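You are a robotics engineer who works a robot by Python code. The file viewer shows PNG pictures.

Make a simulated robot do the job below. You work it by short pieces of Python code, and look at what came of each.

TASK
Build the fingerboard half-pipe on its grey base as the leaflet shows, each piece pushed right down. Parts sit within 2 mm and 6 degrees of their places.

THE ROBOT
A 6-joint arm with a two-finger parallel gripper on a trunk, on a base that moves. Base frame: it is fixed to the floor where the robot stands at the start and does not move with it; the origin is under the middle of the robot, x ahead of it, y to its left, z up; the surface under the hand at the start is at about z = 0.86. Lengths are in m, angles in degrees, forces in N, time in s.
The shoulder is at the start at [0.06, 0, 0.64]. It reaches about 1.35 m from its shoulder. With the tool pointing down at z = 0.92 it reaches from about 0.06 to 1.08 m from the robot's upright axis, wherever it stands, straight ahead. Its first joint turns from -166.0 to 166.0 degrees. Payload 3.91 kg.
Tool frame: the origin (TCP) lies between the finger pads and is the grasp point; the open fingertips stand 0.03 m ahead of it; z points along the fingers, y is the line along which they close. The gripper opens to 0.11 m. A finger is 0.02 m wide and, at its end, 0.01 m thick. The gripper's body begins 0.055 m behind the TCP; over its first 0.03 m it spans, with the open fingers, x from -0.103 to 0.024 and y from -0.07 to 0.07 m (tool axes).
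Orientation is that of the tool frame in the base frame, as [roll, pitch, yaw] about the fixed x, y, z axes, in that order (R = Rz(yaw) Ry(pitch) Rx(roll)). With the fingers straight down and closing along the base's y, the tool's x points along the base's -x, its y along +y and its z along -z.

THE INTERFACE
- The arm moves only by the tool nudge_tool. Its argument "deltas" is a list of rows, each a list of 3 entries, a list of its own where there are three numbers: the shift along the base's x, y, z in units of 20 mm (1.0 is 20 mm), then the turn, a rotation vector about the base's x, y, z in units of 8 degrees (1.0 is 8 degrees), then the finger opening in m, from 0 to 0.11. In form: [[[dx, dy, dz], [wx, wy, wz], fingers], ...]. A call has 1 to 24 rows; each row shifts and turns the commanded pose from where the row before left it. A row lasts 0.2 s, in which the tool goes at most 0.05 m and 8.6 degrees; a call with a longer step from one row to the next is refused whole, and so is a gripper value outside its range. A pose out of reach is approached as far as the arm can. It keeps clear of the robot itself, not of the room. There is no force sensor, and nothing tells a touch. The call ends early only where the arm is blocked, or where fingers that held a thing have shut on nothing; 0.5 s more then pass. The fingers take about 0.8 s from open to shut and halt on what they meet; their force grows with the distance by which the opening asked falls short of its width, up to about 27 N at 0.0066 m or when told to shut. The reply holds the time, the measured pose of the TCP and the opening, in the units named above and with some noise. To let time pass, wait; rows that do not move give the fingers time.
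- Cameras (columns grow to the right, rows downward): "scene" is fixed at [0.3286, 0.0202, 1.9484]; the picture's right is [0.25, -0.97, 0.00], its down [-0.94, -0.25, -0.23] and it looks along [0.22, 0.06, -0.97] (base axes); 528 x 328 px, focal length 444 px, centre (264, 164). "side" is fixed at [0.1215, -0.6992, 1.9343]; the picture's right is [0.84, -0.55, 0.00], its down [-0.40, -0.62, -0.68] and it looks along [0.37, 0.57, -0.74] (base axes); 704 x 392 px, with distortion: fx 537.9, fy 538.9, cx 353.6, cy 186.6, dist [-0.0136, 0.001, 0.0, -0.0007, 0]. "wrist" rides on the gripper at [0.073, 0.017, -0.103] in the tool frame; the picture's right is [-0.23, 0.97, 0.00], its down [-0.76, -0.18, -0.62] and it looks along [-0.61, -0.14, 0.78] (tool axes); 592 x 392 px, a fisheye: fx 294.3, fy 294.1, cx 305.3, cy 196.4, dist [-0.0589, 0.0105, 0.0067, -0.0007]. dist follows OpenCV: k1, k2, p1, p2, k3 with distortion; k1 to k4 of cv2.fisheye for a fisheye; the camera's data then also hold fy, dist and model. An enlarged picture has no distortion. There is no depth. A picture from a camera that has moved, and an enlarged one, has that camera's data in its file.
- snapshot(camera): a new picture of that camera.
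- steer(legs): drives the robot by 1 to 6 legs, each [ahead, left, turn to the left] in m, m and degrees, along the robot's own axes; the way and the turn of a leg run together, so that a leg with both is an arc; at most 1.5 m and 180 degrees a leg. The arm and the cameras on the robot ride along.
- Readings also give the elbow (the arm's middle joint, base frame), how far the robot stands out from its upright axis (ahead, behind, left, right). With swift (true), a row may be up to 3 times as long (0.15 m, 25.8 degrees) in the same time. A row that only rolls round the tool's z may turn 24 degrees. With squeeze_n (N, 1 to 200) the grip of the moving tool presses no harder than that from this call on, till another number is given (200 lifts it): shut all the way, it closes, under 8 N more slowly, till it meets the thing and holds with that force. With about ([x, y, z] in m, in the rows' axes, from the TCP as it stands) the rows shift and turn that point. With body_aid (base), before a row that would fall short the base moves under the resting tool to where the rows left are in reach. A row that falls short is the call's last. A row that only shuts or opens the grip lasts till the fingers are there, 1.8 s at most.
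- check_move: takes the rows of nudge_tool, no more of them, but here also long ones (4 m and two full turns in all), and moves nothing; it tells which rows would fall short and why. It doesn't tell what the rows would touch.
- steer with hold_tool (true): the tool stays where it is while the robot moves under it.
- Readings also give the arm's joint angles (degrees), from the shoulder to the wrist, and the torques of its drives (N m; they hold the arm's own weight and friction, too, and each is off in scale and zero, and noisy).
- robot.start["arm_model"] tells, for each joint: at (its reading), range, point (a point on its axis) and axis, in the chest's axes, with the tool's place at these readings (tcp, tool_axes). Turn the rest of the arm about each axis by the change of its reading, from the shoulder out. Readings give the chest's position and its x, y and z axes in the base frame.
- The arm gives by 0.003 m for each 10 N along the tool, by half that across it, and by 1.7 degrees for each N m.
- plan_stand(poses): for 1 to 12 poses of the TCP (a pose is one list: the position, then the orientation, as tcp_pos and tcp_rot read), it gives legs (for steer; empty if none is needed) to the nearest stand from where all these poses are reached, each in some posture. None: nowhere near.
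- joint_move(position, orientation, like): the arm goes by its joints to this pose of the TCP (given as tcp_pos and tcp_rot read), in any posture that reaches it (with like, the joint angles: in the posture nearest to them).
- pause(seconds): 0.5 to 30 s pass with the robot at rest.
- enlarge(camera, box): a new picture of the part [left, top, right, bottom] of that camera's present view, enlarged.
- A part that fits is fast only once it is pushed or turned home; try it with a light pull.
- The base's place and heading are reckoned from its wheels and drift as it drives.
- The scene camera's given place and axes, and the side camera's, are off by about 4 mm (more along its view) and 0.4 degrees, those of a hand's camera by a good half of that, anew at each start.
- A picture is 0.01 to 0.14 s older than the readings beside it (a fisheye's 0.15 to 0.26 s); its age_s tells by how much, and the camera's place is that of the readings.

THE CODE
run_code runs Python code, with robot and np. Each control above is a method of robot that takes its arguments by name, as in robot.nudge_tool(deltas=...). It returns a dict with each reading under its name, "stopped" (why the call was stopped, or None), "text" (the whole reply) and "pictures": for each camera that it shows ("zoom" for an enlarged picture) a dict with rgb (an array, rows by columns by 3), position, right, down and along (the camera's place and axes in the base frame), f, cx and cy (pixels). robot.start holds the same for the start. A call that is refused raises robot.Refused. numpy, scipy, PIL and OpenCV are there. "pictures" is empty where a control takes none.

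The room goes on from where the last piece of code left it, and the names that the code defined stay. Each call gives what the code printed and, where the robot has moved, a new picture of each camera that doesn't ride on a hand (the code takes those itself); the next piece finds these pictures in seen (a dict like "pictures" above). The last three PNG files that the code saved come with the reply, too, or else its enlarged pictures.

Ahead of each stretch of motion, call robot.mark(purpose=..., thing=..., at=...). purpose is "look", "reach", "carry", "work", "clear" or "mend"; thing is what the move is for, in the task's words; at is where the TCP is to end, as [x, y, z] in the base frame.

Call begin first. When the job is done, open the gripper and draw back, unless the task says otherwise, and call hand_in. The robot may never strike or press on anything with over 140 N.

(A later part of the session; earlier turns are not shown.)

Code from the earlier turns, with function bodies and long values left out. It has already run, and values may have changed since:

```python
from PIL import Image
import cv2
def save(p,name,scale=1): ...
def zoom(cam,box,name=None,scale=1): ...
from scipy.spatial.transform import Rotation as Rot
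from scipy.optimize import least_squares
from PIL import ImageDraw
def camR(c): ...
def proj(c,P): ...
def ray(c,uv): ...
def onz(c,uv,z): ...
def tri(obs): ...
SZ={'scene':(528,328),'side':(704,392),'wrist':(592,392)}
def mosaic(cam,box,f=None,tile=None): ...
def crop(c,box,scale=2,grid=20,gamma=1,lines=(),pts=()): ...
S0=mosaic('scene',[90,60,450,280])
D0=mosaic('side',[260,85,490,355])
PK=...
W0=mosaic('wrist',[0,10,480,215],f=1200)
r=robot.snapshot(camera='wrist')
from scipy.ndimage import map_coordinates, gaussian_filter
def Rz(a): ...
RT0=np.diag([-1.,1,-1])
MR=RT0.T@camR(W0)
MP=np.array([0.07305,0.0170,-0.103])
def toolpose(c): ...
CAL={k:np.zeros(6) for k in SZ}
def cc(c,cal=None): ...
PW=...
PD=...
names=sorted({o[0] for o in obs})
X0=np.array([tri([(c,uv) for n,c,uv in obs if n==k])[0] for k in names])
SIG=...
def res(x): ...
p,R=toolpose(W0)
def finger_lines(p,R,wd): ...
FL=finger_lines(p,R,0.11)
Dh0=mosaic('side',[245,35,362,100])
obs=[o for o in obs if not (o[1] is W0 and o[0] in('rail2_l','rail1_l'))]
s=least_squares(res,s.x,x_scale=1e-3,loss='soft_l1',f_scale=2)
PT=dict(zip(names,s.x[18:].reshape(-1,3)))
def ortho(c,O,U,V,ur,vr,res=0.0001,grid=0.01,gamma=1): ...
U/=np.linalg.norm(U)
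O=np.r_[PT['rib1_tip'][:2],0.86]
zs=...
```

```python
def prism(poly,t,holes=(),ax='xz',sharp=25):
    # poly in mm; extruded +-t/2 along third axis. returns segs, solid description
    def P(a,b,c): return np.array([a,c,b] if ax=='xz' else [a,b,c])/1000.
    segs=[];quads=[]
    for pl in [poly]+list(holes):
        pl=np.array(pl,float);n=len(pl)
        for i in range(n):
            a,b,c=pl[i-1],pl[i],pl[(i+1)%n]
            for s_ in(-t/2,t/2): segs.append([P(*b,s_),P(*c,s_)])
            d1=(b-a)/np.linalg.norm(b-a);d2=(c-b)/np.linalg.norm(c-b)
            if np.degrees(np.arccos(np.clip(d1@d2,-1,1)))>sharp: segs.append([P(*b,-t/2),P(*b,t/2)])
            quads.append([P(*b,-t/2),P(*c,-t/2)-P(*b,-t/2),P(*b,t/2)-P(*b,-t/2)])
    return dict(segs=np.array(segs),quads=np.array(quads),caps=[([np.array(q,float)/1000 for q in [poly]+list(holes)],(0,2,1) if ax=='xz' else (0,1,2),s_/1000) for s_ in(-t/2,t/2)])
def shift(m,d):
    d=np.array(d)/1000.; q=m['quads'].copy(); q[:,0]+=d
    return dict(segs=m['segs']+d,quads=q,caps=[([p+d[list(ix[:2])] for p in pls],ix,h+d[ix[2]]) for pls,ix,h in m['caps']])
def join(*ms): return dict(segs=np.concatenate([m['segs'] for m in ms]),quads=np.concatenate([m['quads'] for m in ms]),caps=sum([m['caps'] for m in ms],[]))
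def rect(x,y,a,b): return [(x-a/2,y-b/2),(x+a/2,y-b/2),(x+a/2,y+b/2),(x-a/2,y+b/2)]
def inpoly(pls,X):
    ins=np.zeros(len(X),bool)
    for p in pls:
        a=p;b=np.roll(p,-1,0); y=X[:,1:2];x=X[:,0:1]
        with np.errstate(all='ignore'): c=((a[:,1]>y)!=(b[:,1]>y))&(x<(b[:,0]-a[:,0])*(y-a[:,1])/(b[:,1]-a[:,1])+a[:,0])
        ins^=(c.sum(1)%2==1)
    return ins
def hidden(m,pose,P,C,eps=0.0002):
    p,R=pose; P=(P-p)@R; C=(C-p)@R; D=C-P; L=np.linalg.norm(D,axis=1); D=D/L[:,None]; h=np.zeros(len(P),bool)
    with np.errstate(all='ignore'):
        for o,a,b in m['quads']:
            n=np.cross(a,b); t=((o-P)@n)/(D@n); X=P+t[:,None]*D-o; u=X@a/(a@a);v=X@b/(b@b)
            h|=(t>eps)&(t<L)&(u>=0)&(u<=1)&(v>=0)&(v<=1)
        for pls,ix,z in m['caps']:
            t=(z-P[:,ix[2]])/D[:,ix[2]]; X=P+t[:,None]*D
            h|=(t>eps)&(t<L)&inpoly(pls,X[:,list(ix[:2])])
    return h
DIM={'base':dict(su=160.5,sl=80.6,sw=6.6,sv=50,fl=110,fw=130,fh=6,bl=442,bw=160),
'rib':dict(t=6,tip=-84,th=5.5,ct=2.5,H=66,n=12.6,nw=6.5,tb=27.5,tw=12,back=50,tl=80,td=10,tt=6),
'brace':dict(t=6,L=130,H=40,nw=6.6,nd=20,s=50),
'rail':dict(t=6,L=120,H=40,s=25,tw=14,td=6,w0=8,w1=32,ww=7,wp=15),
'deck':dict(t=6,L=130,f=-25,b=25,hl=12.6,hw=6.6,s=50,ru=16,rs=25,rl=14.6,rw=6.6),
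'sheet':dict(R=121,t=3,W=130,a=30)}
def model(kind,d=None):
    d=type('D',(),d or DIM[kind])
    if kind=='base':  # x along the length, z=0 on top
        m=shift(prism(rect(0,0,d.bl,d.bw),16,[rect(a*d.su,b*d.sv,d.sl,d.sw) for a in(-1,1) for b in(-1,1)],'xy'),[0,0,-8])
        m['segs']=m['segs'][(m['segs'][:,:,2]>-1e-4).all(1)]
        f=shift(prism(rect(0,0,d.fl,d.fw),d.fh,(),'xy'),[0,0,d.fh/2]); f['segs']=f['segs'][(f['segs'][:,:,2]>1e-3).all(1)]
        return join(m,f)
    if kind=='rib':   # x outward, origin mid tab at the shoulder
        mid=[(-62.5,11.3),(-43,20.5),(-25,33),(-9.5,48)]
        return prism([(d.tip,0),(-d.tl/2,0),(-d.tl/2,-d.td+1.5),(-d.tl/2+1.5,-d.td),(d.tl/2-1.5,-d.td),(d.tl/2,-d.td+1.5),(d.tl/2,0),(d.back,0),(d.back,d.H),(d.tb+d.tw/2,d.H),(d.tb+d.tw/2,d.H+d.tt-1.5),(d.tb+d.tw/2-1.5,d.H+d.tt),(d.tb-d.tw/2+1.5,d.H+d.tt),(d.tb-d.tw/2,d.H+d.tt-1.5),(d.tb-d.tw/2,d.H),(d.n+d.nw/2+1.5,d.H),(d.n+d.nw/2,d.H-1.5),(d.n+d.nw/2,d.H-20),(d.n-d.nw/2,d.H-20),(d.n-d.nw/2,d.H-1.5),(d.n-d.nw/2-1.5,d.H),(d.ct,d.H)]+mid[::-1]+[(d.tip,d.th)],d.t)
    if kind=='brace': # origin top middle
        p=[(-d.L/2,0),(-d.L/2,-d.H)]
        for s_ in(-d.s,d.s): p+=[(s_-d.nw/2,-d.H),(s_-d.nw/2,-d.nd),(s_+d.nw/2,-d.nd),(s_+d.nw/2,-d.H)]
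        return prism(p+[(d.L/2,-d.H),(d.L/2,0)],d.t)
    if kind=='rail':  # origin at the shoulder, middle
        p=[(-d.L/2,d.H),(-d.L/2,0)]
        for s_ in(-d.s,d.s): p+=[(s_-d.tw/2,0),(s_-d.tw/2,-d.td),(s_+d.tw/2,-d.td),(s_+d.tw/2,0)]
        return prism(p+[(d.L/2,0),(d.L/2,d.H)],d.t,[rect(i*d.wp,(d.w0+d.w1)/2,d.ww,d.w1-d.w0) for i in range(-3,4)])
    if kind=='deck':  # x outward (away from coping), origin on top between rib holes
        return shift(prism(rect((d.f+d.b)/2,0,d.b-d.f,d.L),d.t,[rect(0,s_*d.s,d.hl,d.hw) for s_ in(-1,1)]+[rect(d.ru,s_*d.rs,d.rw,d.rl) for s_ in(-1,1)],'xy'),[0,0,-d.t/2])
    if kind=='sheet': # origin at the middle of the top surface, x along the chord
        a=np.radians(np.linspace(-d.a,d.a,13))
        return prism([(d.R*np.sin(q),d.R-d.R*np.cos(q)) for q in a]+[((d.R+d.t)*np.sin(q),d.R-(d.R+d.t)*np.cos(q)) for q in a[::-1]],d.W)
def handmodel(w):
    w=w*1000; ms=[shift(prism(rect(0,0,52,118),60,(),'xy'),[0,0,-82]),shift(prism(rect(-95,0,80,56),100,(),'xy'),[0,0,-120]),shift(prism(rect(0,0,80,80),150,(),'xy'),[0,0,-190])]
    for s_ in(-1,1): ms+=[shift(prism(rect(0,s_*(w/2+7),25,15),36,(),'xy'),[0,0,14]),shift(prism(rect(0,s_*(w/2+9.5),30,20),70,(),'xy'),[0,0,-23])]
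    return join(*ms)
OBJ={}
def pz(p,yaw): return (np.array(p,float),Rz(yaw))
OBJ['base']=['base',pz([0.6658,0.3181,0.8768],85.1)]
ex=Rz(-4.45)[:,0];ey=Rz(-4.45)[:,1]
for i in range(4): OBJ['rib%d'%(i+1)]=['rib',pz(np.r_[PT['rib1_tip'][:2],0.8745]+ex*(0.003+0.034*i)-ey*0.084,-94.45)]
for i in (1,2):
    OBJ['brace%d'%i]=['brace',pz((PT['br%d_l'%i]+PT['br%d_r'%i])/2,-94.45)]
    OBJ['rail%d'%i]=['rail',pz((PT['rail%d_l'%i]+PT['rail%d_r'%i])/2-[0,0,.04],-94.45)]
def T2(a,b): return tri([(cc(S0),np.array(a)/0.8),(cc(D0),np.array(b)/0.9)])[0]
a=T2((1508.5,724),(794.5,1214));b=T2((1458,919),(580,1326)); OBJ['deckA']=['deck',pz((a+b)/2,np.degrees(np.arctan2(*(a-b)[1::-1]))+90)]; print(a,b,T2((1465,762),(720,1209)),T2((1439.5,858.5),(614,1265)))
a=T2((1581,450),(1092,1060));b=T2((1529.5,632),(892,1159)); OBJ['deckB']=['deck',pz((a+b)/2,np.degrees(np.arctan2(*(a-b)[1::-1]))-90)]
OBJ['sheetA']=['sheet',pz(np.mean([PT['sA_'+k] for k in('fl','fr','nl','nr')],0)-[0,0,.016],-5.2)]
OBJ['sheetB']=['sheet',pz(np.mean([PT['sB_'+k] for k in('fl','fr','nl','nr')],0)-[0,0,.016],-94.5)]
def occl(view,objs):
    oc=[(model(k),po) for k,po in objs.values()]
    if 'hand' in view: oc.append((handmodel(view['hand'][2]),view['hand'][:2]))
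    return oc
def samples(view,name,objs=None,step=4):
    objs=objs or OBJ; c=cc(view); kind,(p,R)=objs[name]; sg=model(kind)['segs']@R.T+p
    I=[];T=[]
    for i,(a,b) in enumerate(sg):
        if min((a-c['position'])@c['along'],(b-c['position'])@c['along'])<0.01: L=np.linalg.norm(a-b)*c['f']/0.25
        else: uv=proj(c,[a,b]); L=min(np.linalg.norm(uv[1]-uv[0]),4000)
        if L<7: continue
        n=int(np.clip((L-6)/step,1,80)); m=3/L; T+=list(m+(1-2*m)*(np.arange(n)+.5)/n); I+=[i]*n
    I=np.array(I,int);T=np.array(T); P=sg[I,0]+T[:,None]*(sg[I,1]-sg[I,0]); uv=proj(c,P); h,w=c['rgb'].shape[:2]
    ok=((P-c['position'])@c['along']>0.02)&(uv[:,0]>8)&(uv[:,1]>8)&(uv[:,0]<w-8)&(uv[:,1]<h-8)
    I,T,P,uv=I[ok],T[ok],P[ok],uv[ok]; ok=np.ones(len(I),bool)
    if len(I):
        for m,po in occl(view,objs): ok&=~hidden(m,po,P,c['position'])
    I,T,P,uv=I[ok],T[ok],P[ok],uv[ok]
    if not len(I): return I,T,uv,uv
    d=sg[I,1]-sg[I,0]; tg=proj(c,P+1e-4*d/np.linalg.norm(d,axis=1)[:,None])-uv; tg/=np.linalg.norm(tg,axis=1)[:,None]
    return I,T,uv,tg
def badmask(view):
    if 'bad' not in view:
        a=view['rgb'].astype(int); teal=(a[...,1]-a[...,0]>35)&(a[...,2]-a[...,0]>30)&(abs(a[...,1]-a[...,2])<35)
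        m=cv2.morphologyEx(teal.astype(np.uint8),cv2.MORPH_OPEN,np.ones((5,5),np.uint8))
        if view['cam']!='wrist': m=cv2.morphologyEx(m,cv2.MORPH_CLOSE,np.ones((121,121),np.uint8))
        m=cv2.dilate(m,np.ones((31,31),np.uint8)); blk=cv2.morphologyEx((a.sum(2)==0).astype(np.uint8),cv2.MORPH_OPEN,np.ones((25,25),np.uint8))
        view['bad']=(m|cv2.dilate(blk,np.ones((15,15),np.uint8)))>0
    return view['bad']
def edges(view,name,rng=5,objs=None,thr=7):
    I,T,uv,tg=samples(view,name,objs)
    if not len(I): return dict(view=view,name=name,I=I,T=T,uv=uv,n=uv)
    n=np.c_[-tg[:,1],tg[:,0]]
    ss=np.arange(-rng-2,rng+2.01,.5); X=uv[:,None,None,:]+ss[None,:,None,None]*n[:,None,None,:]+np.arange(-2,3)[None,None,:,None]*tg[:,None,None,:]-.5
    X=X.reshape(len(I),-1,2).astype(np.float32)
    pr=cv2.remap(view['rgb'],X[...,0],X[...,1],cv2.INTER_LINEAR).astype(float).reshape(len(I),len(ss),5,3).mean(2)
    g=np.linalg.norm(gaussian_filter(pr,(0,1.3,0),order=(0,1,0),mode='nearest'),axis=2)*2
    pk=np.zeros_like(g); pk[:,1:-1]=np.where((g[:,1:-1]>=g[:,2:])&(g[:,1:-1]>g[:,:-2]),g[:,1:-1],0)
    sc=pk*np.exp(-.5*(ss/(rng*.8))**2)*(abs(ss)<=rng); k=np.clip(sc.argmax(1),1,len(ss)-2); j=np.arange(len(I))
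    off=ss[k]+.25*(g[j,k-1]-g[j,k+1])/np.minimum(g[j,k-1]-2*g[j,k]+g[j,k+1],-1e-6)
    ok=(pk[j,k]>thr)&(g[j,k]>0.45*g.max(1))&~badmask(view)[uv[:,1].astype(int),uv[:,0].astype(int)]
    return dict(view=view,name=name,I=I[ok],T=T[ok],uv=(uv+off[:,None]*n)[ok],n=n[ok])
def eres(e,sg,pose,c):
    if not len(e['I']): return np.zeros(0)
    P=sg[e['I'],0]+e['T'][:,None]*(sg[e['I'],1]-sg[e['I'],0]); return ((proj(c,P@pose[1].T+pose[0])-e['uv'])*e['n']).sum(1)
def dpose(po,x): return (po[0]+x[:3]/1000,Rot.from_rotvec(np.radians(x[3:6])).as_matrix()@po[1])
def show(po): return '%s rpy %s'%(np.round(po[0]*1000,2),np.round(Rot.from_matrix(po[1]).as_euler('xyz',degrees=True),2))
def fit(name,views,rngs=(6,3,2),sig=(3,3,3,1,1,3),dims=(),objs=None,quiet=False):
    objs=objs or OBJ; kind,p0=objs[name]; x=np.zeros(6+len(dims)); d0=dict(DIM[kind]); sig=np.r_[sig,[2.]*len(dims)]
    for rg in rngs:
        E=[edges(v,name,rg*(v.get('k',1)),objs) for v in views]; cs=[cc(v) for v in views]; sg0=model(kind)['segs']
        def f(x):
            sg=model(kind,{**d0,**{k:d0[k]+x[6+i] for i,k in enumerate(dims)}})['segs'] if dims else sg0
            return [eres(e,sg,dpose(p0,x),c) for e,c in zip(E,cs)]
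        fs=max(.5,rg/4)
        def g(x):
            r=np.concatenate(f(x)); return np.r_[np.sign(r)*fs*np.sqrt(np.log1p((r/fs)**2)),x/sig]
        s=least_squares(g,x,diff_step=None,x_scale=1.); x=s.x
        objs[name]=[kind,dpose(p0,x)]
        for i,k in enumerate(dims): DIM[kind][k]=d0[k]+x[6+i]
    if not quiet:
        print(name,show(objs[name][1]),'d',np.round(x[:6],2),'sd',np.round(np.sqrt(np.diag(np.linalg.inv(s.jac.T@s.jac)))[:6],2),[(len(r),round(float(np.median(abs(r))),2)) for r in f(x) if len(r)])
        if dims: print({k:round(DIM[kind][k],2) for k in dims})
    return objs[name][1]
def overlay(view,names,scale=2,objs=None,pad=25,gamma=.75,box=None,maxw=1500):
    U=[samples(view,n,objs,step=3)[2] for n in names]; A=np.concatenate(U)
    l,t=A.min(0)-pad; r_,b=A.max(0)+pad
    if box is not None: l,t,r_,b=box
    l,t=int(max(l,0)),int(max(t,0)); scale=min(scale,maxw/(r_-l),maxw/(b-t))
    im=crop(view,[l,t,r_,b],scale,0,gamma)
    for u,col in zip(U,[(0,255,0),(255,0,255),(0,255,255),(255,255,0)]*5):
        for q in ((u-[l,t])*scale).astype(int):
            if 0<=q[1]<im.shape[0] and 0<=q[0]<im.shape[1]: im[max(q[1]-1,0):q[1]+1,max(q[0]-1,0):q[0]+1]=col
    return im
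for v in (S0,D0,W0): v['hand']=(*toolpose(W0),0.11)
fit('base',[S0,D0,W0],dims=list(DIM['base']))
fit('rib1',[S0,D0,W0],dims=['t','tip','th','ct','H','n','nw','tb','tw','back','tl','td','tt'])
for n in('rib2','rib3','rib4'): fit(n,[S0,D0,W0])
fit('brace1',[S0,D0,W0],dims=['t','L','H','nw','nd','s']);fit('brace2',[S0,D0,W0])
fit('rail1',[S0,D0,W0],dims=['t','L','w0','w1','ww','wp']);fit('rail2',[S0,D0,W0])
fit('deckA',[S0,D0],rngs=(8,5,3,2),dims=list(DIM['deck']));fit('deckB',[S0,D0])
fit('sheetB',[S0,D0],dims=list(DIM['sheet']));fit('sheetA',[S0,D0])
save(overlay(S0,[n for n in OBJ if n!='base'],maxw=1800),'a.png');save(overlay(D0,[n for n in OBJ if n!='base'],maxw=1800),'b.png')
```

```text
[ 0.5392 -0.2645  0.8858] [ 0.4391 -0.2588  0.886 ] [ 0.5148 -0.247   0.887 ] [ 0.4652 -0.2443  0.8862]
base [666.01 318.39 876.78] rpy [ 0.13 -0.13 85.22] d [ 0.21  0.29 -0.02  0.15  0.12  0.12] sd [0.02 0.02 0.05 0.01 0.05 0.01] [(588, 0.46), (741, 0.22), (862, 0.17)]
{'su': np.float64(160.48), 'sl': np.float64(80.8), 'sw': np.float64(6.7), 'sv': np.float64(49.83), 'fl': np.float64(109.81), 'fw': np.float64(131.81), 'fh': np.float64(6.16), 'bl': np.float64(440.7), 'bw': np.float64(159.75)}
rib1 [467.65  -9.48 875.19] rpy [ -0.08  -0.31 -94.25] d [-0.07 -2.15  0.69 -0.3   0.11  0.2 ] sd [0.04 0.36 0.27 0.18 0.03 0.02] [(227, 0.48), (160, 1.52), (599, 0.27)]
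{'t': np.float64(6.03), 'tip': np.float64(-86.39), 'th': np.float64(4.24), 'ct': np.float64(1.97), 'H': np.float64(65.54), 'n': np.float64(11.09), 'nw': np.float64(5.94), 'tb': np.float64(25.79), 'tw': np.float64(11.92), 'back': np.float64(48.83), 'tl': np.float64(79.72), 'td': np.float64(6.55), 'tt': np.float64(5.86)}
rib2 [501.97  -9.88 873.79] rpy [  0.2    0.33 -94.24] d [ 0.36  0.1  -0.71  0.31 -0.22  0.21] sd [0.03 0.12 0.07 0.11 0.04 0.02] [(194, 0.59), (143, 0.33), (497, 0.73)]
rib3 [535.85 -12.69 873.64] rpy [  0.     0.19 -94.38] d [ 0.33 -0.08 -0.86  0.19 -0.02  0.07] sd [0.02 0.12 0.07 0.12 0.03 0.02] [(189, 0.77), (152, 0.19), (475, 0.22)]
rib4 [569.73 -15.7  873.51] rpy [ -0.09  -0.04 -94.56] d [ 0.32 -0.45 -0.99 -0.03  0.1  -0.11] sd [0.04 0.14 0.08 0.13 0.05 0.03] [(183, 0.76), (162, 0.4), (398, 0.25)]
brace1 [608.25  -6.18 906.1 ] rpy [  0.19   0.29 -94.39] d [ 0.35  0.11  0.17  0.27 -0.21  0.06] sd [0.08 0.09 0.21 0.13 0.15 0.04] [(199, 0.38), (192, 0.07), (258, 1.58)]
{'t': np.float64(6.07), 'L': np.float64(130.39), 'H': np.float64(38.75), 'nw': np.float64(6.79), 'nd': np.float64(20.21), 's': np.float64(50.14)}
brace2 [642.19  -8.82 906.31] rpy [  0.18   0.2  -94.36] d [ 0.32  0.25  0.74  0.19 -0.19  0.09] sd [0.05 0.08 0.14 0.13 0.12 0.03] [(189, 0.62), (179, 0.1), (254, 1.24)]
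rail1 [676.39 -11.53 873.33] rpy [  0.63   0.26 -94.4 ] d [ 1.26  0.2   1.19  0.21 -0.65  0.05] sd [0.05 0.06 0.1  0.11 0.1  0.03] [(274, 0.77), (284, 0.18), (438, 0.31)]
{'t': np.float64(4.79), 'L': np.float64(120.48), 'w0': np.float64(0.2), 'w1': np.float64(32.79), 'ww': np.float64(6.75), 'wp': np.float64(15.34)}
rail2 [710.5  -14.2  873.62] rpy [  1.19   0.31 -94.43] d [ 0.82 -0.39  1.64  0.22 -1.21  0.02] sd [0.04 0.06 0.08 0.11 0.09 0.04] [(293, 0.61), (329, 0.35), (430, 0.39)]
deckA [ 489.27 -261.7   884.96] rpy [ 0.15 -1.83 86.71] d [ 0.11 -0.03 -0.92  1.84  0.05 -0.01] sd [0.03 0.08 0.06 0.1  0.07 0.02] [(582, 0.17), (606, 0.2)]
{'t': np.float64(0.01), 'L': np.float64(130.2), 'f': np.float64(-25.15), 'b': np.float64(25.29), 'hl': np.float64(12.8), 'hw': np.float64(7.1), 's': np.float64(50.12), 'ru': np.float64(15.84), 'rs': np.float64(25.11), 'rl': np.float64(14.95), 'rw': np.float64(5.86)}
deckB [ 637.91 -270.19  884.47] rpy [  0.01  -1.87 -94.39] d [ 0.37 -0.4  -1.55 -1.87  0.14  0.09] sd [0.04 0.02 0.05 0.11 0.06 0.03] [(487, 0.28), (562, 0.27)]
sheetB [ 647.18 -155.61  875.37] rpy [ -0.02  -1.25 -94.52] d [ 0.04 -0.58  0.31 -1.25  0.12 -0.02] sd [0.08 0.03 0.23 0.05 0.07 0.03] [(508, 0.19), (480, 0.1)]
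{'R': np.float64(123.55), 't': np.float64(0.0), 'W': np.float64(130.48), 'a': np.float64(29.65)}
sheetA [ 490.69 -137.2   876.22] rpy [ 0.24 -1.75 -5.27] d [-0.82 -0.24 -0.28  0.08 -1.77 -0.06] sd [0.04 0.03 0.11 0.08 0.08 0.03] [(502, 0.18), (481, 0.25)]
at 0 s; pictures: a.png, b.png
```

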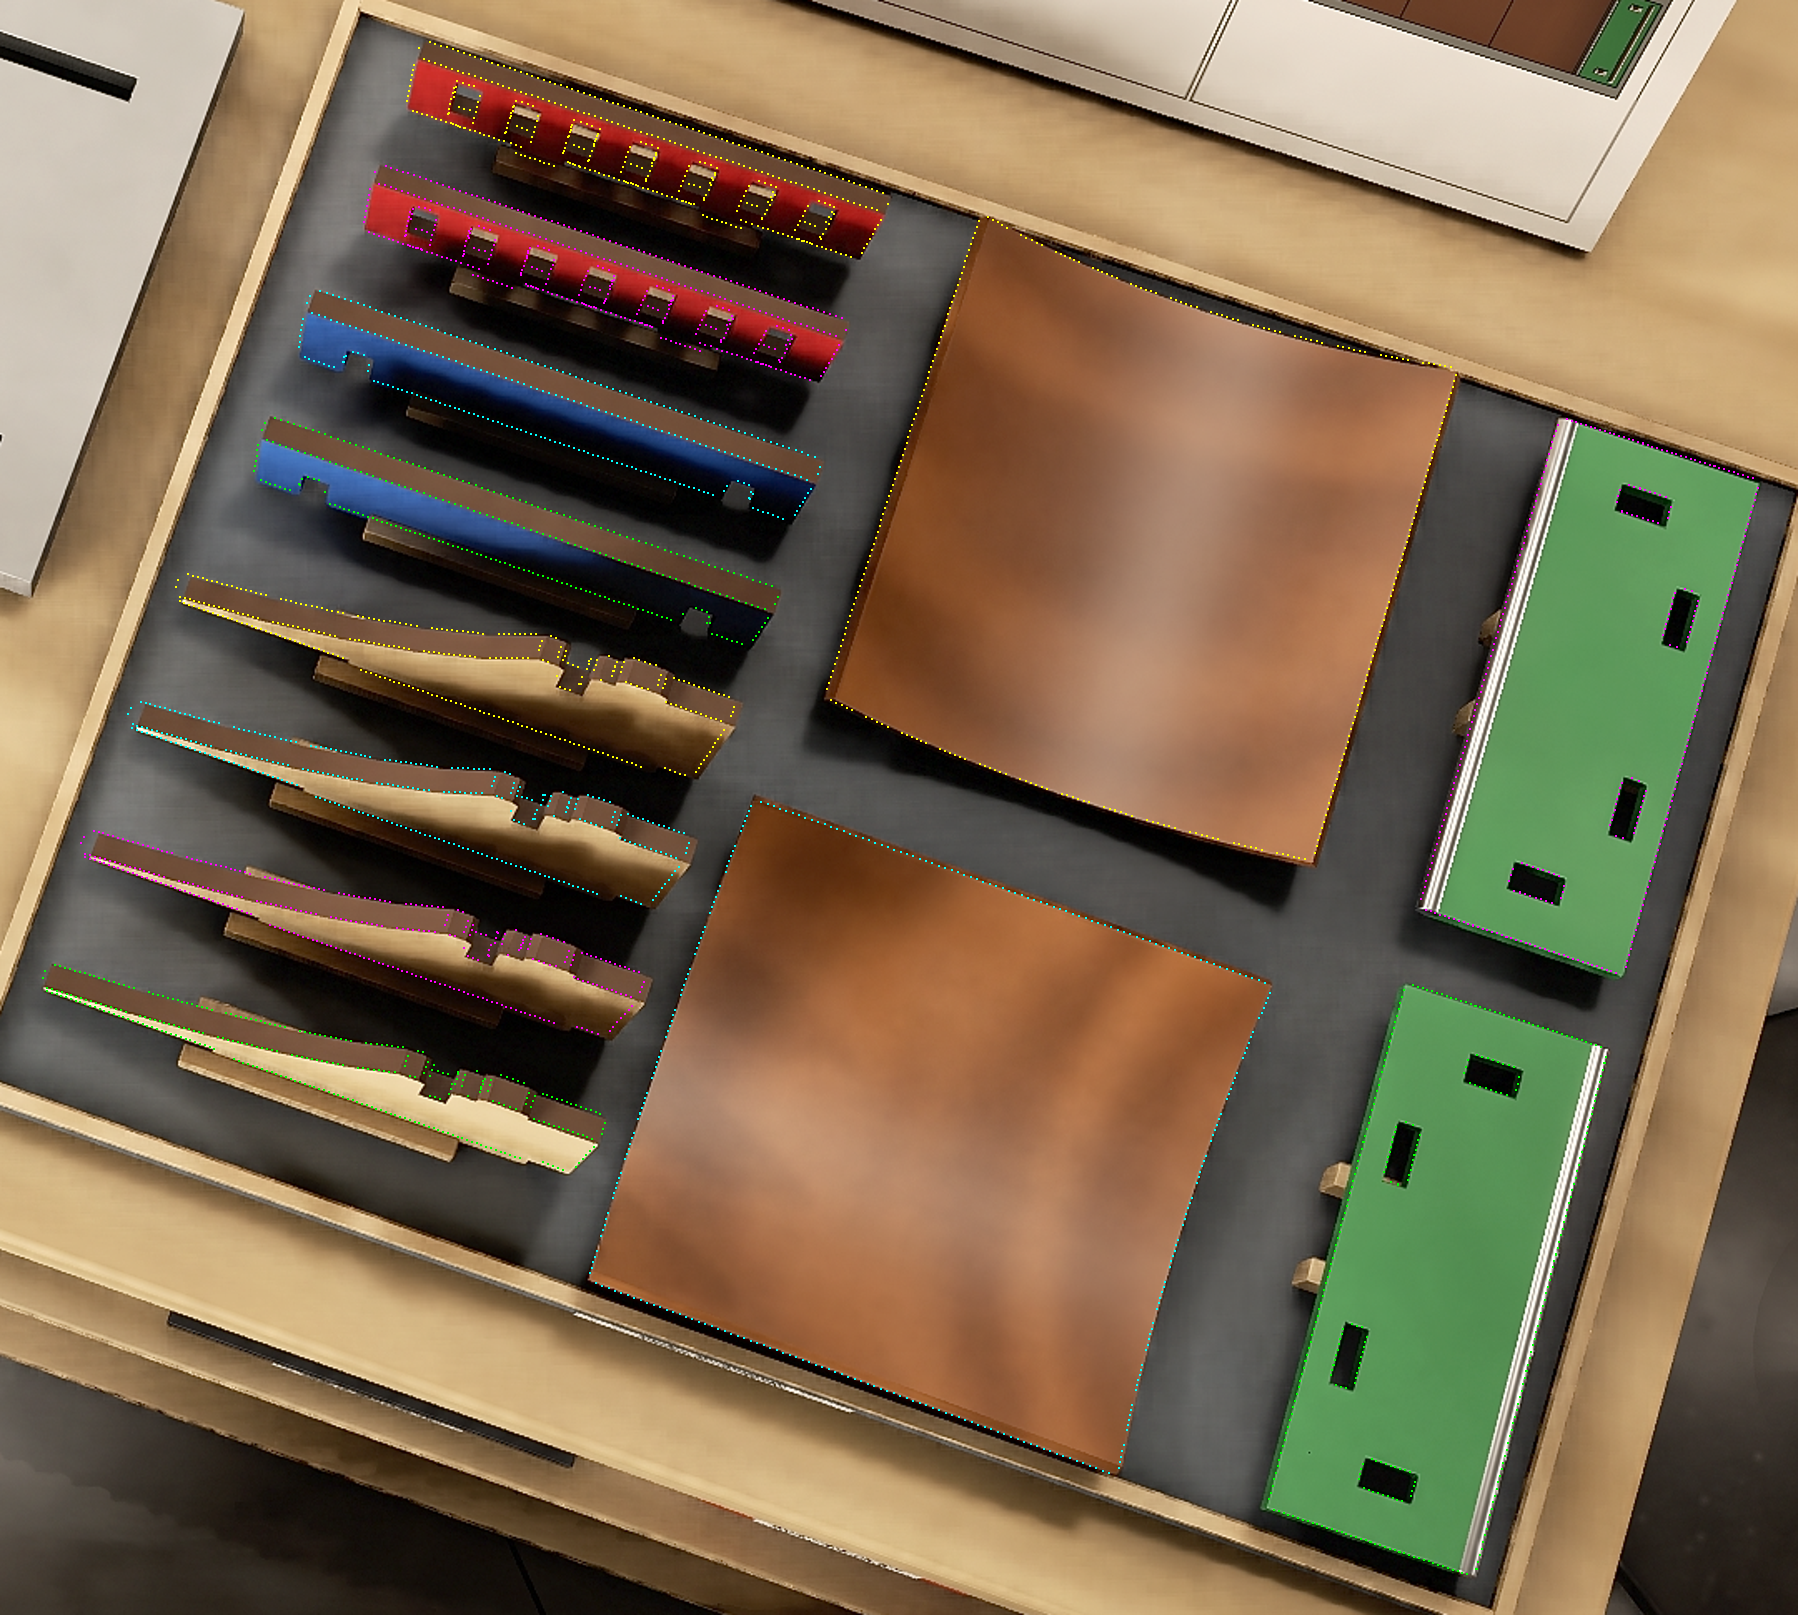

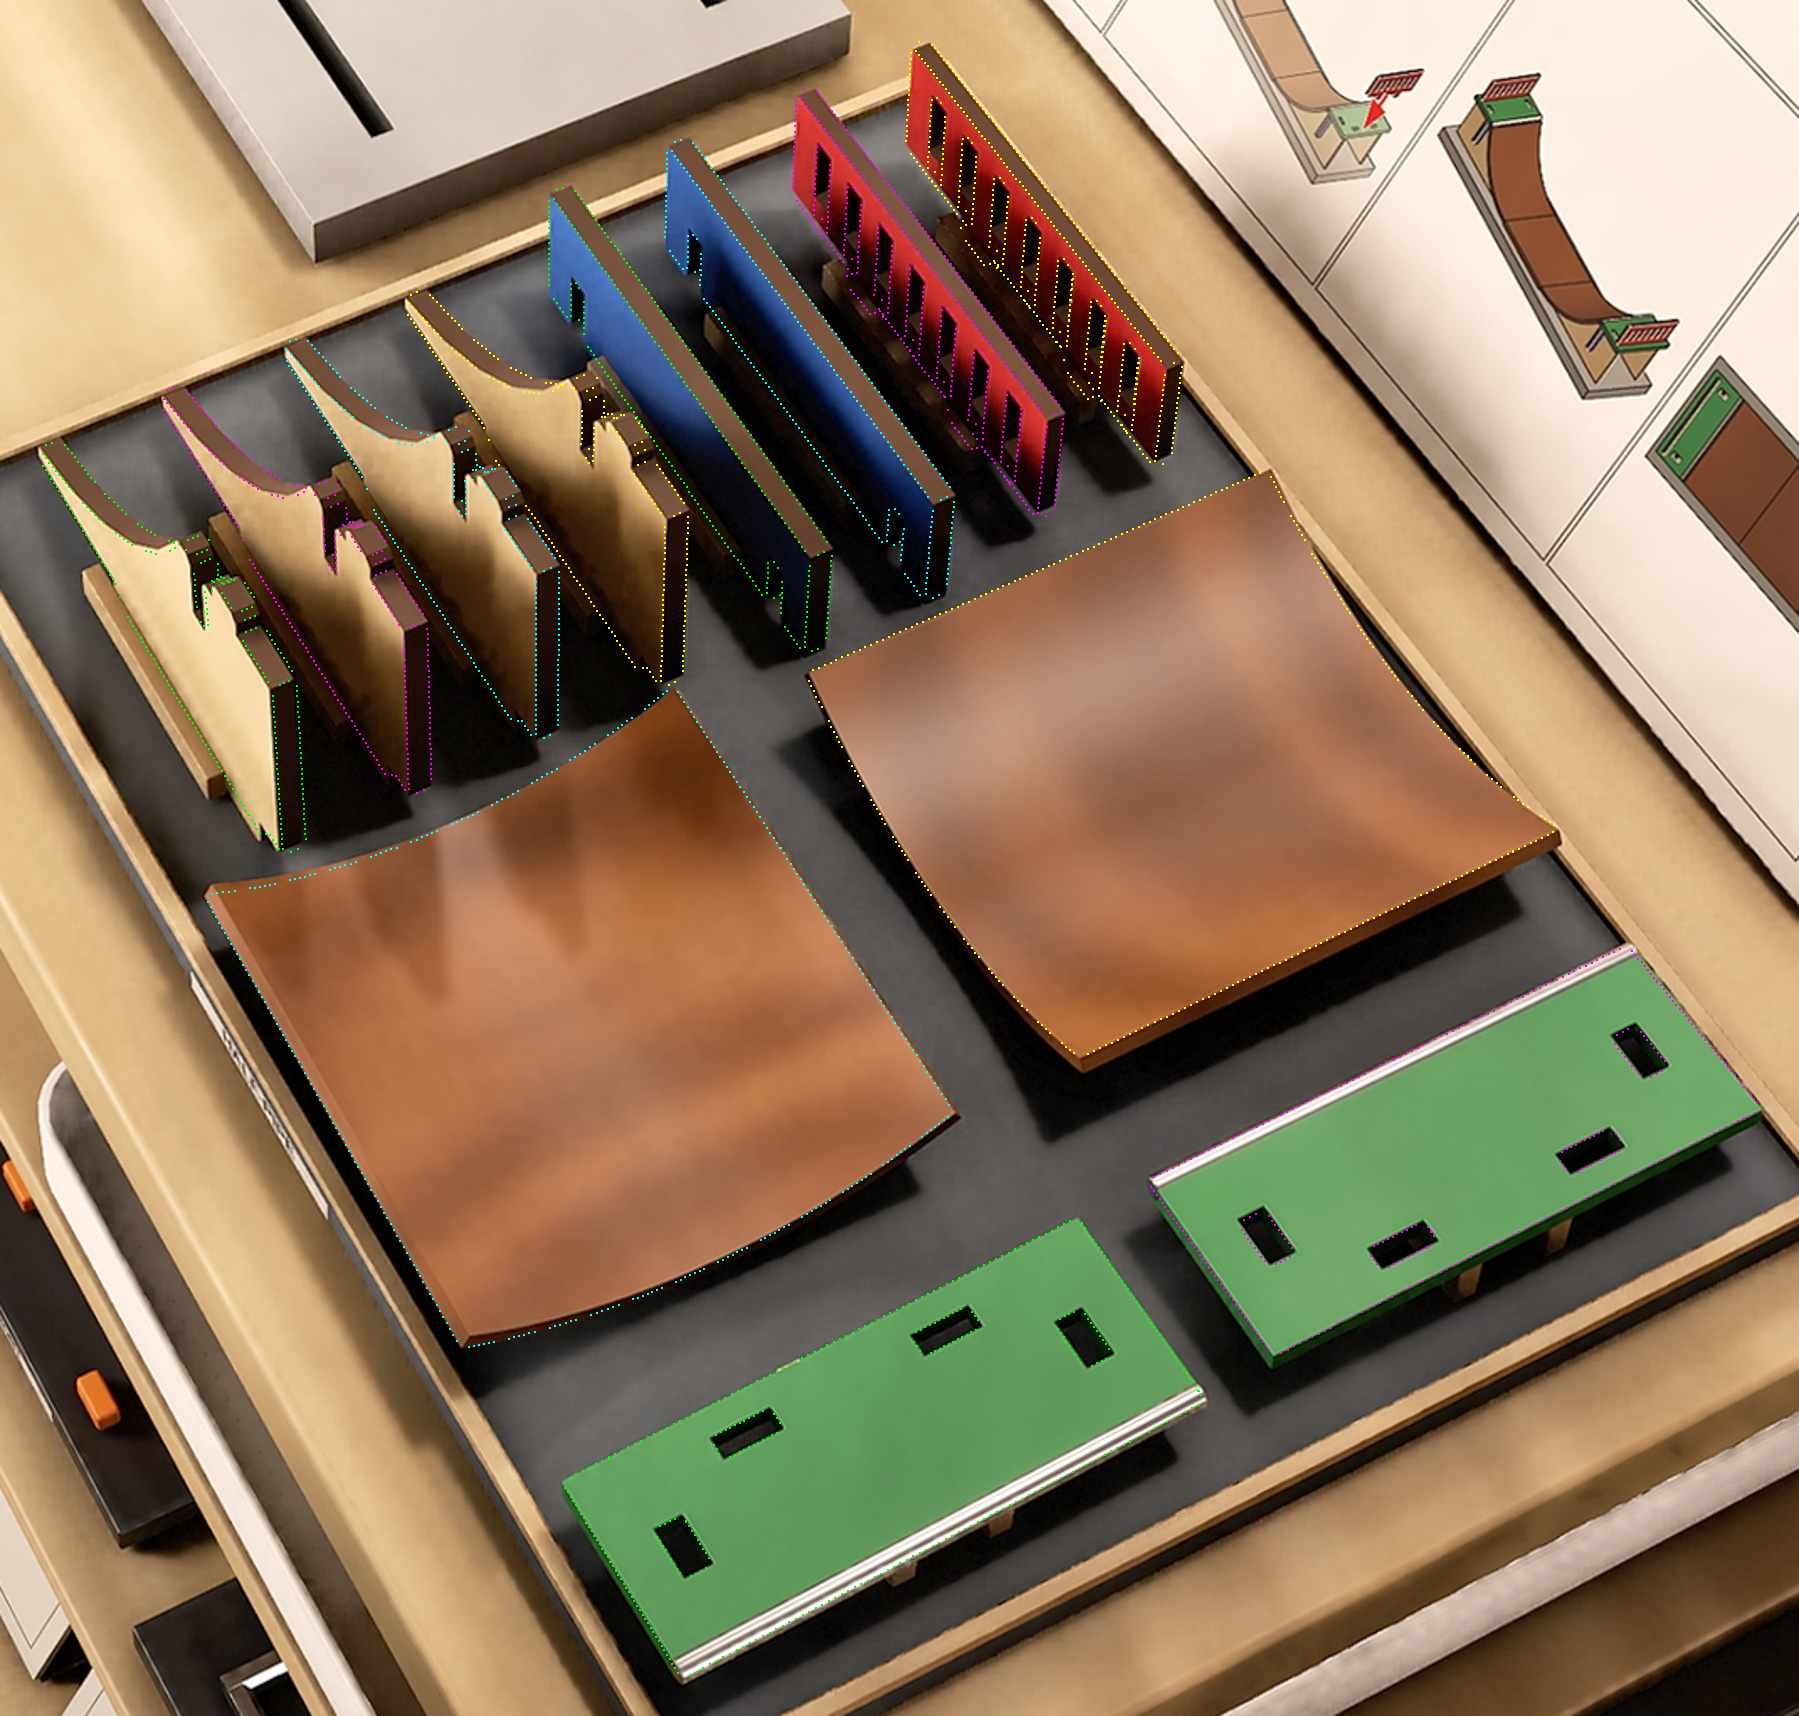

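```python
DIM['base'].update(su=160.5,sl=80.8,sw=6.8,sv=50,fl=110,fw=130,fh=6,bl=441,bw=160)
DIM['rib'].update(t=6,tip=-84,th=5.,ct=2.5,H=65.6,n=12.3,nw=6.8,tb=27.3,tw=12,back=50,tl=80,td=10,tt=6)
DIM['brace'].update(t=6,L=130,H=40,nw=6.8,nd=20,s=50)
DIM['rail'].update(t=5,L=120,w0=9,w1=32.5,ww=7,wp=15.3)
DIM['deck'].update(t=6,L=130,f=-25,b=25,hl=12.8,hw=7,s=50,ru=16,rs=25,rl=14.8,rw=5.8)
DIM['sheet'].update(R=120,t=4,W=130,a=30)
for n in('rib1','rib2','rib3','rib4'): fit(n,[S0,D0],sig=(3,3,1,.2,.2,3))
from scipy.spatial.transform import Slerp
def down(yaw): return Rz(yaw)@np.diag([1.,-1,-1])
CMD=dict(p=toolpose(W0)[0].copy(),R=RT0.copy(),w=0.11); LOG=[]
def path(wps,v=0.035,wv=8.0,blend=0.04,start=None,acc=0.012,nmax=None):
    # wps: (pos,R,width); corners of the position path are rounded; returns list of poses, one per row
    st=start or CMD; W=[(st['p'],st['R'],st['w'])]
    for p,R,w in wps: W.append((W[-1][0] if p is None else np.array(p,float),W[-1][1] if R is None else R,W[-1][2] if w is None else w))
    n=len(W)-1; s=np.linspace(0,n,400*n+1); Pw=np.array([q[0] for q in W]); P=np.array([np.interp(s,range(n+1),Pw[:,k]) for k in range(3)]).T
    L=np.linalg.norm(np.diff(Pw,axis=0),axis=1); bl=np.broadcast_to(blend,(max(n-1,1),))
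    for i in range(1,n):
        if min(L[i-1],L[i])<1e-5 or bl[i-1]<=0: continue
        a=min(bl[i-1]/L[i-1],.5 if i>1 else .95);b=min(bl[i-1]/L[i],.5 if i<n-1 else .95); A=Pw[i]+(Pw[i-1]-Pw[i])*a;B=Pw[i]+(Pw[i+1]-Pw[i])*b
        m=(s>=i-a)&(s<=i+b); t=np.interp(s[m],[i-a,i,i+b],[0,.5,1])[:,None]; P[m]=(1-t)**2*A+2*t*(1-t)*Pw[i]+t**2*B
    sl=Slerp(range(n+1),Rot.from_matrix([q[1] for q in W])); Rs=sl(s); ws=np.interp(s,range(n+1),[q[2] for q in W])
    cost=np.maximum.reduce([np.linalg.norm(np.diff(P,axis=0),axis=1)/v,np.degrees((Rs[1:]*Rs[:-1].inv()).magnitude())/wv,abs(np.diff(ws))/0.025])+1e-9
    C=np.r_[0,np.cumsum(cost)]; ra=min(1,acc/v)
    for N in range(1,200):
        k=np.arange(N); sp=np.minimum(1,ra*np.minimum(k+1,N-k))
        if sp.sum()>=C[-1]-1e-3: break
    q=np.interp(np.cumsum(sp)/sp.sum()*C[-1],C,s); q[-1]=n
    return [(np.array([np.interp(u,s,P[:,k]) for k in range(3)]),sl(u).as_matrix(),float(np.interp(u,s,ws))) for u in q]
def rows(poses,start=None):
    st=start or CMD; p,R=st['p'],st['R']; out=[]
    for p2,R2,w in poses:
        out.append([((p2-p)/0.02).tolist(),(np.degrees(Rot.from_matrix(R2@R.T).as_rotvec())/8).tolist(),float(np.clip(w,0,0.11))]); p,R=p2,R2
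    return out
LAST={}
def now():
    c=robot.snapshot(camera='wrist')['pictures']['wrist']; LAST['w']=c; return toolpose(c)
def run(poses,**kw):
    k=int(np.ceil(len(poses)/24)); 
    for ch in np.array_split(np.arange(len(poses)),k):
        ps=[poses[i] for i in ch]; r=robot.nudge_tool(deltas=rows(ps),**kw); CMD.update(p=ps[-1][0].copy(),R=ps[-1][1].copy(),w=ps[-1][2]); LAST['r']=r
        if r['stopped']: print('STOPPED',r['text']); break
    p,R=now(); LOG.append(dict(cmd=dict(CMD),pose=(p,R),r={k:v for k,v in r.items() if k!='pictures'}))
    print('t',r['time_s'],'n',len(poses),'cmd',np.round(CMD['p']*1000,1),'cam-cmd',np.round((p-CMD['p'])*1000,2),np.round(np.degrees(Rot.from_matrix(R@CMD['R'].T).as_rotvec()),2),'read-cmd',np.round((np.array(r['tcp_pos'])-CMD['p'])*1000,1),'w',r['width'],'\n   q',r['joint angles'],'tq',r['joint torques'])
    if r['stopped']: raise RuntimeError(r['stopped'])
    return r
def go(wps,kw={},**k): return run(path(wps,**k),**kw)
def grip(w,**kw): return run([(CMD['p'],CMD['R'],w)],**kw)
def yaw(R): return np.degrees(np.arctan2(R[1,0],R[0,0]))
def look(cam,P,pad=6,f=None,tile=None):
    hp=now(); c=LAST['w'] if cam=='wrist' else robot.start['pictures'][cam]
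    c=dict(c,cam=cam); uv=proj(cc(c),P); l,t=uv.min(0)-pad; r_,b=uv.max(0)+pad
    if cam=='wrist': b=min(b,250); l=max(l,60); r_=min(r_,545); f=f or 1100; tile=tile or (130,130)
    v=mosaic(cam,[l,t,r_,b],f,tile); v['hand']=(*hp,LAST['r']['width']); 
    if cam=='wrist': v['k']=2
    return v
def corners(name,objs=None):
    k,(p,R)=(objs or OBJ)[name]; return model(k)['segs'].reshape(-1,3)@R.T+p
p,R=OBJ['rib1'][1]; G=p+R@np.array([.002,0,.062]); Rg=down(yaw(R))
tgt=G+[0,0,.07]
ps=path([(tgt+[0,0,.05],Rg,0.02),(tgt,Rg,0.02)]); print(len(ps),robot.check_move(deltas=rows(ps))['text'])
robot.mark(purpose='reach',thing='first side rib',at=G.tolist())
run(ps)
save(LAST['w'],'a.png',2)
```

```text
rib1 [467.31  -7.87 875.55] rpy [  0.05  -0.27 -94.5 ] d [-0.34  1.61  0.36  0.02 -0.13 -0.25] sd [0.06 0.15 0.18 0.12 0.07 0.05] [(227, 0.16), (161, 0.29)]
rib2 [501.3  -10.13 875.43] rpy [  0.09   0.11 -94.41] d [-0.67 -0.25  1.64 -0.21  0.13 -0.17] sd [0.07 0.17 0.18 0.13 0.08 0.06] [(193, 0.19), (145, 0.34)]
rib3 [535.2  -12.96 875.41] rpy [  0.05  -0.01 -94.44] d [-0.64 -0.27  1.77 -0.2  -0.04 -0.06] sd [0.07 0.15 0.17 0.12 0.08 0.06] [(190, 0.18), (158, 0.27)]
rib4 [569.06 -15.74 875.39] rpy [ -0.02  -0.13 -94.51] d [-0.66 -0.03  1.88 -0.09 -0.07  0.05] sd [0.08 0.13 0.16 0.11 0.09 0.07] [(188, 0.19), (176, 0.26)]
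14 every row is in reach
t 4.0 n 14 cmd [ 467.1   -9.6 1007.6] cam-cmd [-1.46 -3.44  1.95] [ 0.18  0.03 -0.03] read-cmd [-0.9 -3.4  4.8] w 0.02 
   q [1.9, -18.6, 0.0, 113.3, 0.2, 85.1, -87.4] tq [-1.09, -4.15, 1.04, -20.7, -0.08, -0.27, -0.25]
at 4 s; pictures: scene, side, a.png
```

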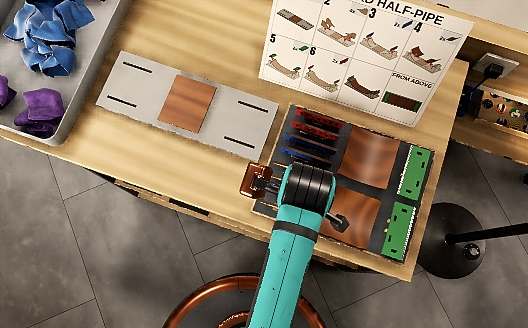

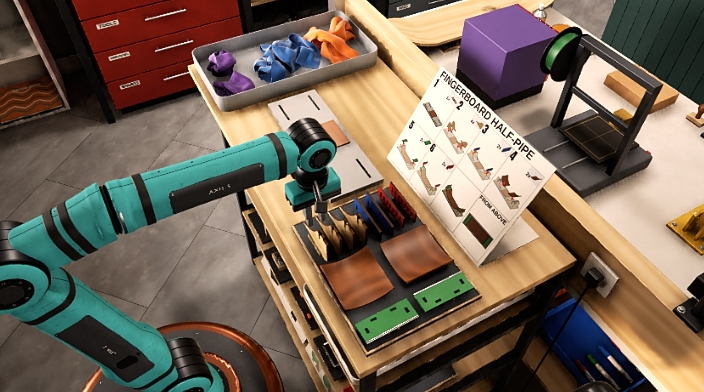

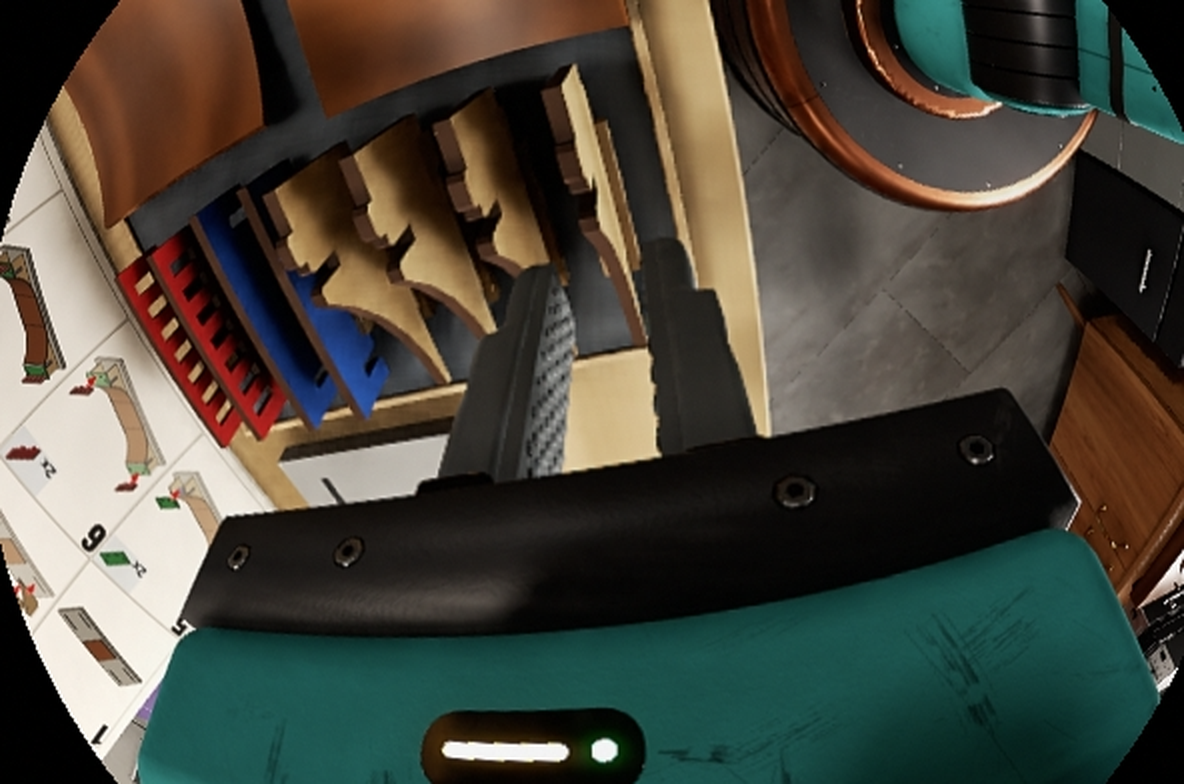

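```python
print(LAST['r']['text'])
for i in range(3):
    print(show(now()))
S1=mosaic('scene',[90,45,300,170]); S1['hand']=(*now(),.02)
D1=mosaic('side',[260,85,400,270]); D1['hand']=S1['hand']
W1=look('wrist',np.concatenate([corners(n) for n in('rib1','rib4','rail2')]+[[now()[0]+[-.03,0,0]]]))
print(W1['rgb'].shape)
save(overlay(W1,['rib1','rib2','rib3','rib4','brace1','brace2','rail1','rail2','base'],maxw=1700),'a.png')
FL=finger_lines(*now(),0.02)
uv=proj(cc(D1),now()[0])[0]; a=crop(cc(D1),[uv[0]-200,uv[1]-250,uv[0]+250,uv[1]+150],2,50,.6,lines=FL)
uv=proj(cc(W1),now()[0])[0]; b=crop(cc(W1),[uv[0]-350,uv[1]-400,uv[0]+350,uv[1]+400],1,100,.5,lines=FL)
save(np.hstack([a,b]),'b.png')
```

```text
time_s: 4.0
tcp_pos: [0.4662, -0.013, 1.0124]
tcp_rot: [-179.9, 0.2, -94.5]
width: 0.02
joint angles: [1.9, -18.6, 0.0, 113.3, 0.2, 85.1, -87.4]
joint torques: [-1.09, -4.15, 1.04, -20.7, -0.08, -0.27, -0.25]
elbow: [-0.0856, 0.0063, 1.2171]
joints allow a turn about the tool's z of: [260.0, -80.0]
robot x, y, heading: [0.0003, 0.0009, 0.0]
stands out: [0.529, 0.305, 0.305, 0.305]
chest position: [0.0618, -0.0003, 0.6389]
chest axes: [[1.0, 0.0, -0.0014], [0.0, 1.0, 0.0], [0.0014, 0.0, 1.0]]
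[ 465.66  -13.01 1009.51] rpy [179.95   0.17 -94.54]
[ 465.66  -13.01 1009.51] rpy [179.95   0.17 -94.54]
[ 465.66  -13.01 1009.51] rpy [179.95   0.17 -94.54]
(1466, 1921, 3)
at 4 s; pictures: a.png, b.png
```

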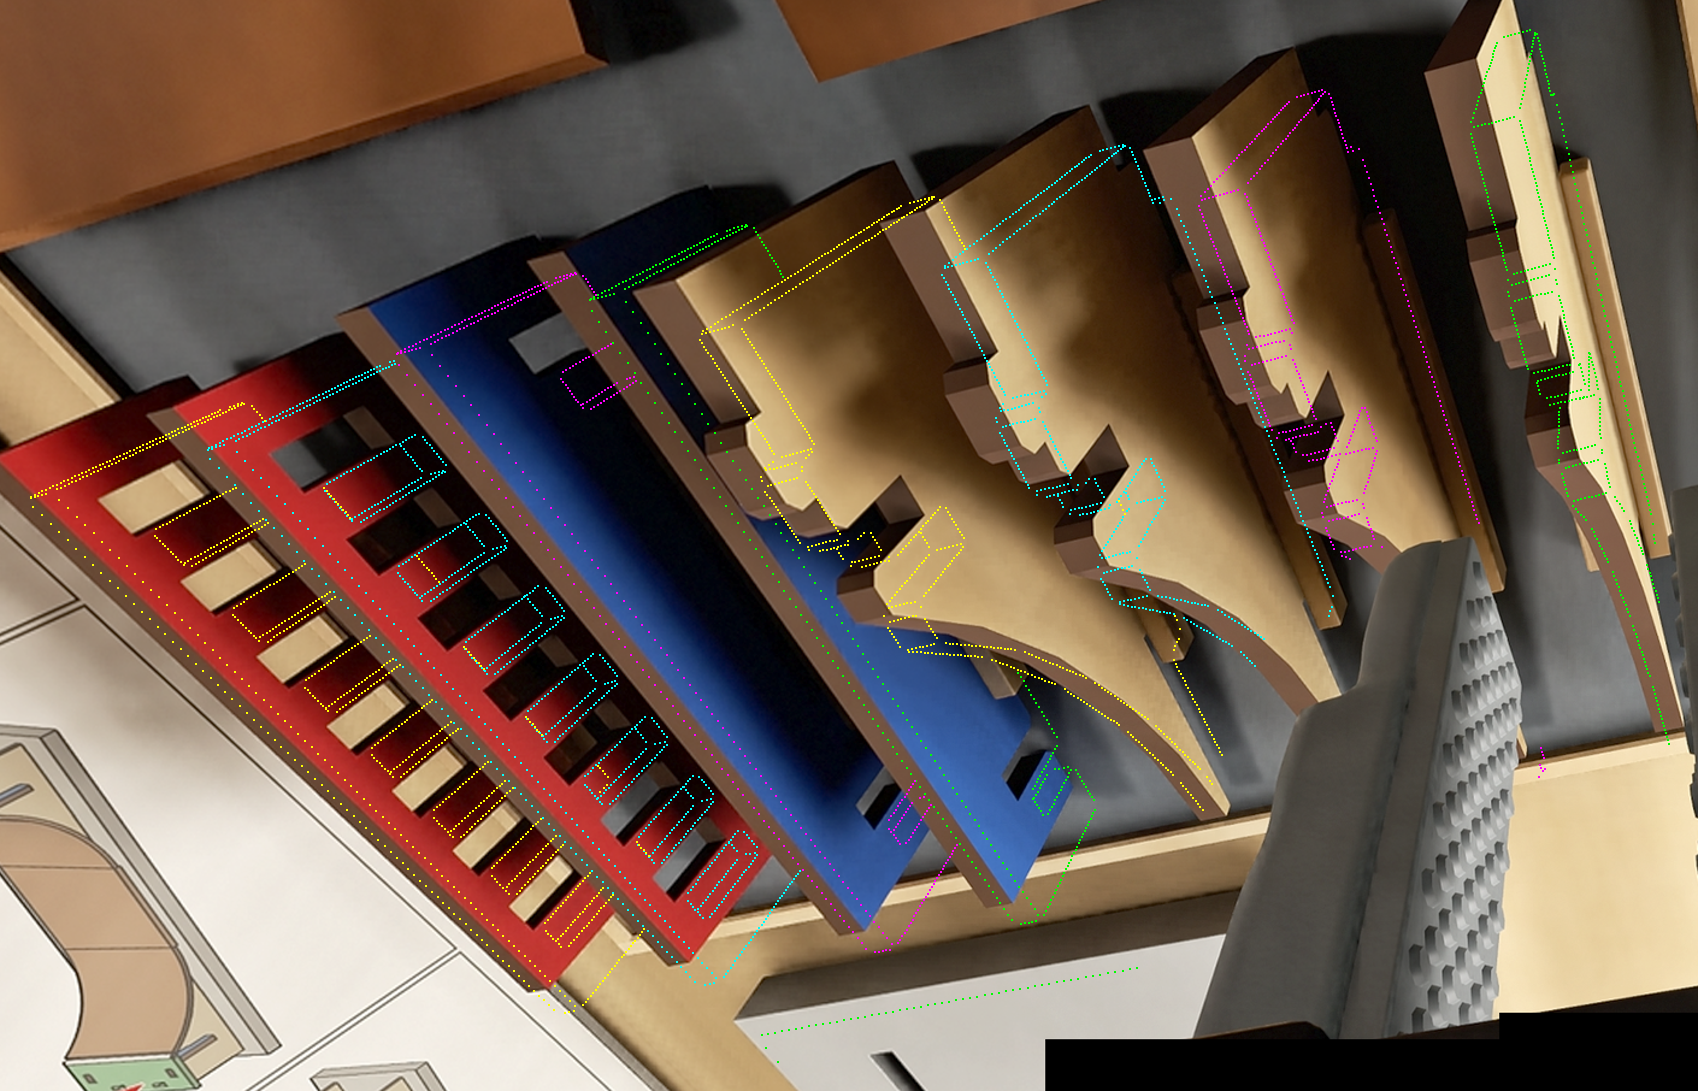

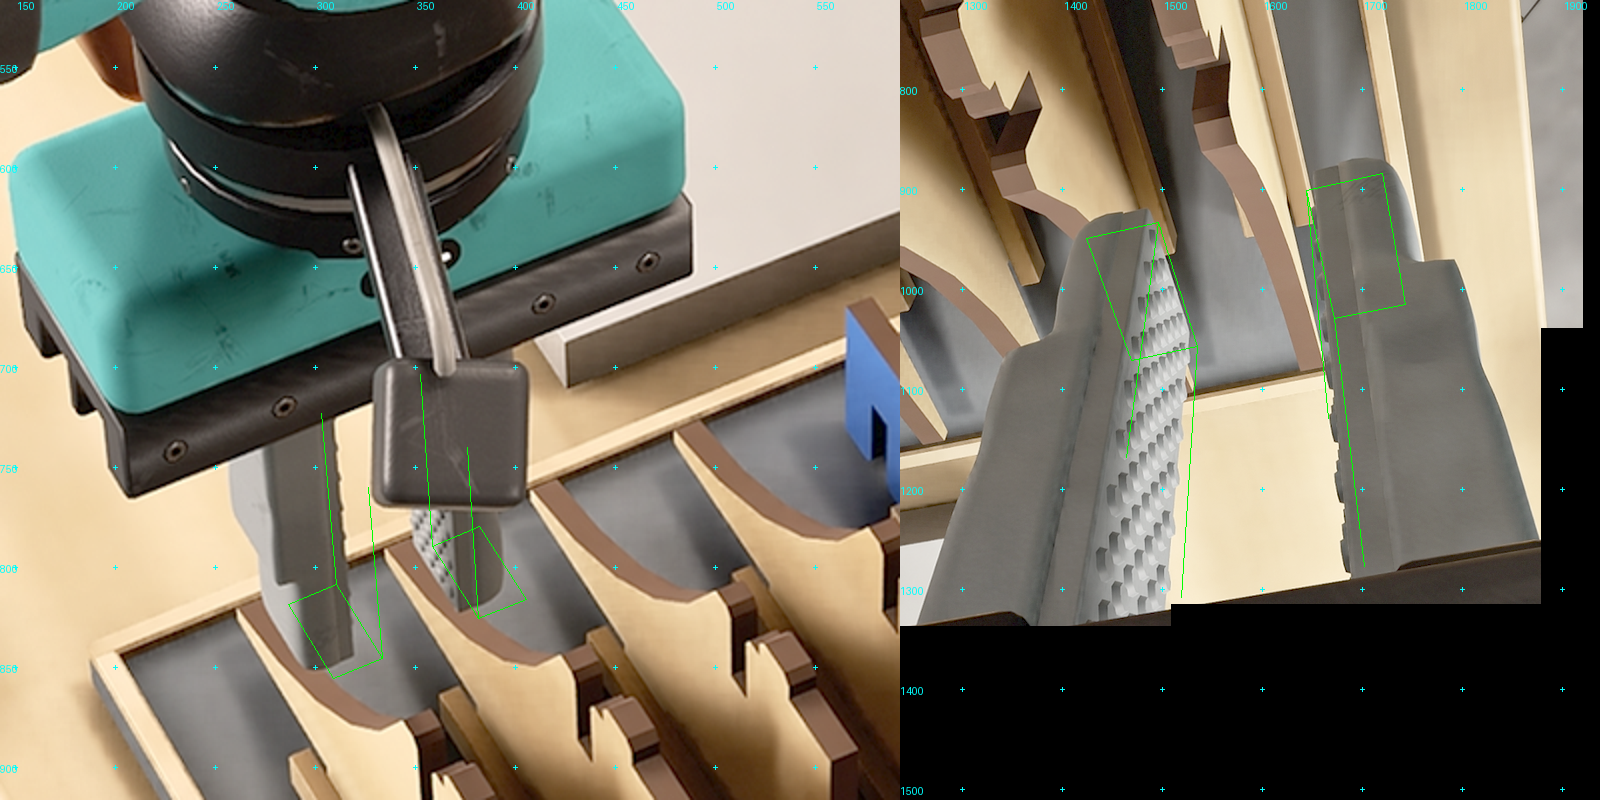

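```python
Wsc=[dict(zoom('wrist',[u-30,v-30,u+30,v+30]),cam='wrist') for u,v in((119,278),(174,275),(397,246),(488,225))]
save(np.hstack([crop(z,[146,146,446,446],1.4,50,.5) for z in Wsc]),'a.png')
save(np.vstack([np.hstack([crop(W0,[2000,2360,2220,2560],3.5,20,.8),crop(W0,[2980,2150,3200,2350],3.5,20,.6)]),np.hstack([crop(W1,[1380,890,1600,1090],3.5,20,.5),crop(W1,[1590,850,1810,1050],3.5,20,.5)])]),'b.png')
save(np.hstack([crop(D1,[210,620,490,870],3.6,20,.5),crop(Dh0,[170,20,410,370],2.572,20,.6)[:900]]),'c.png')
```

```text
at 4 s; pictures: a.png, b.png, c.png
```

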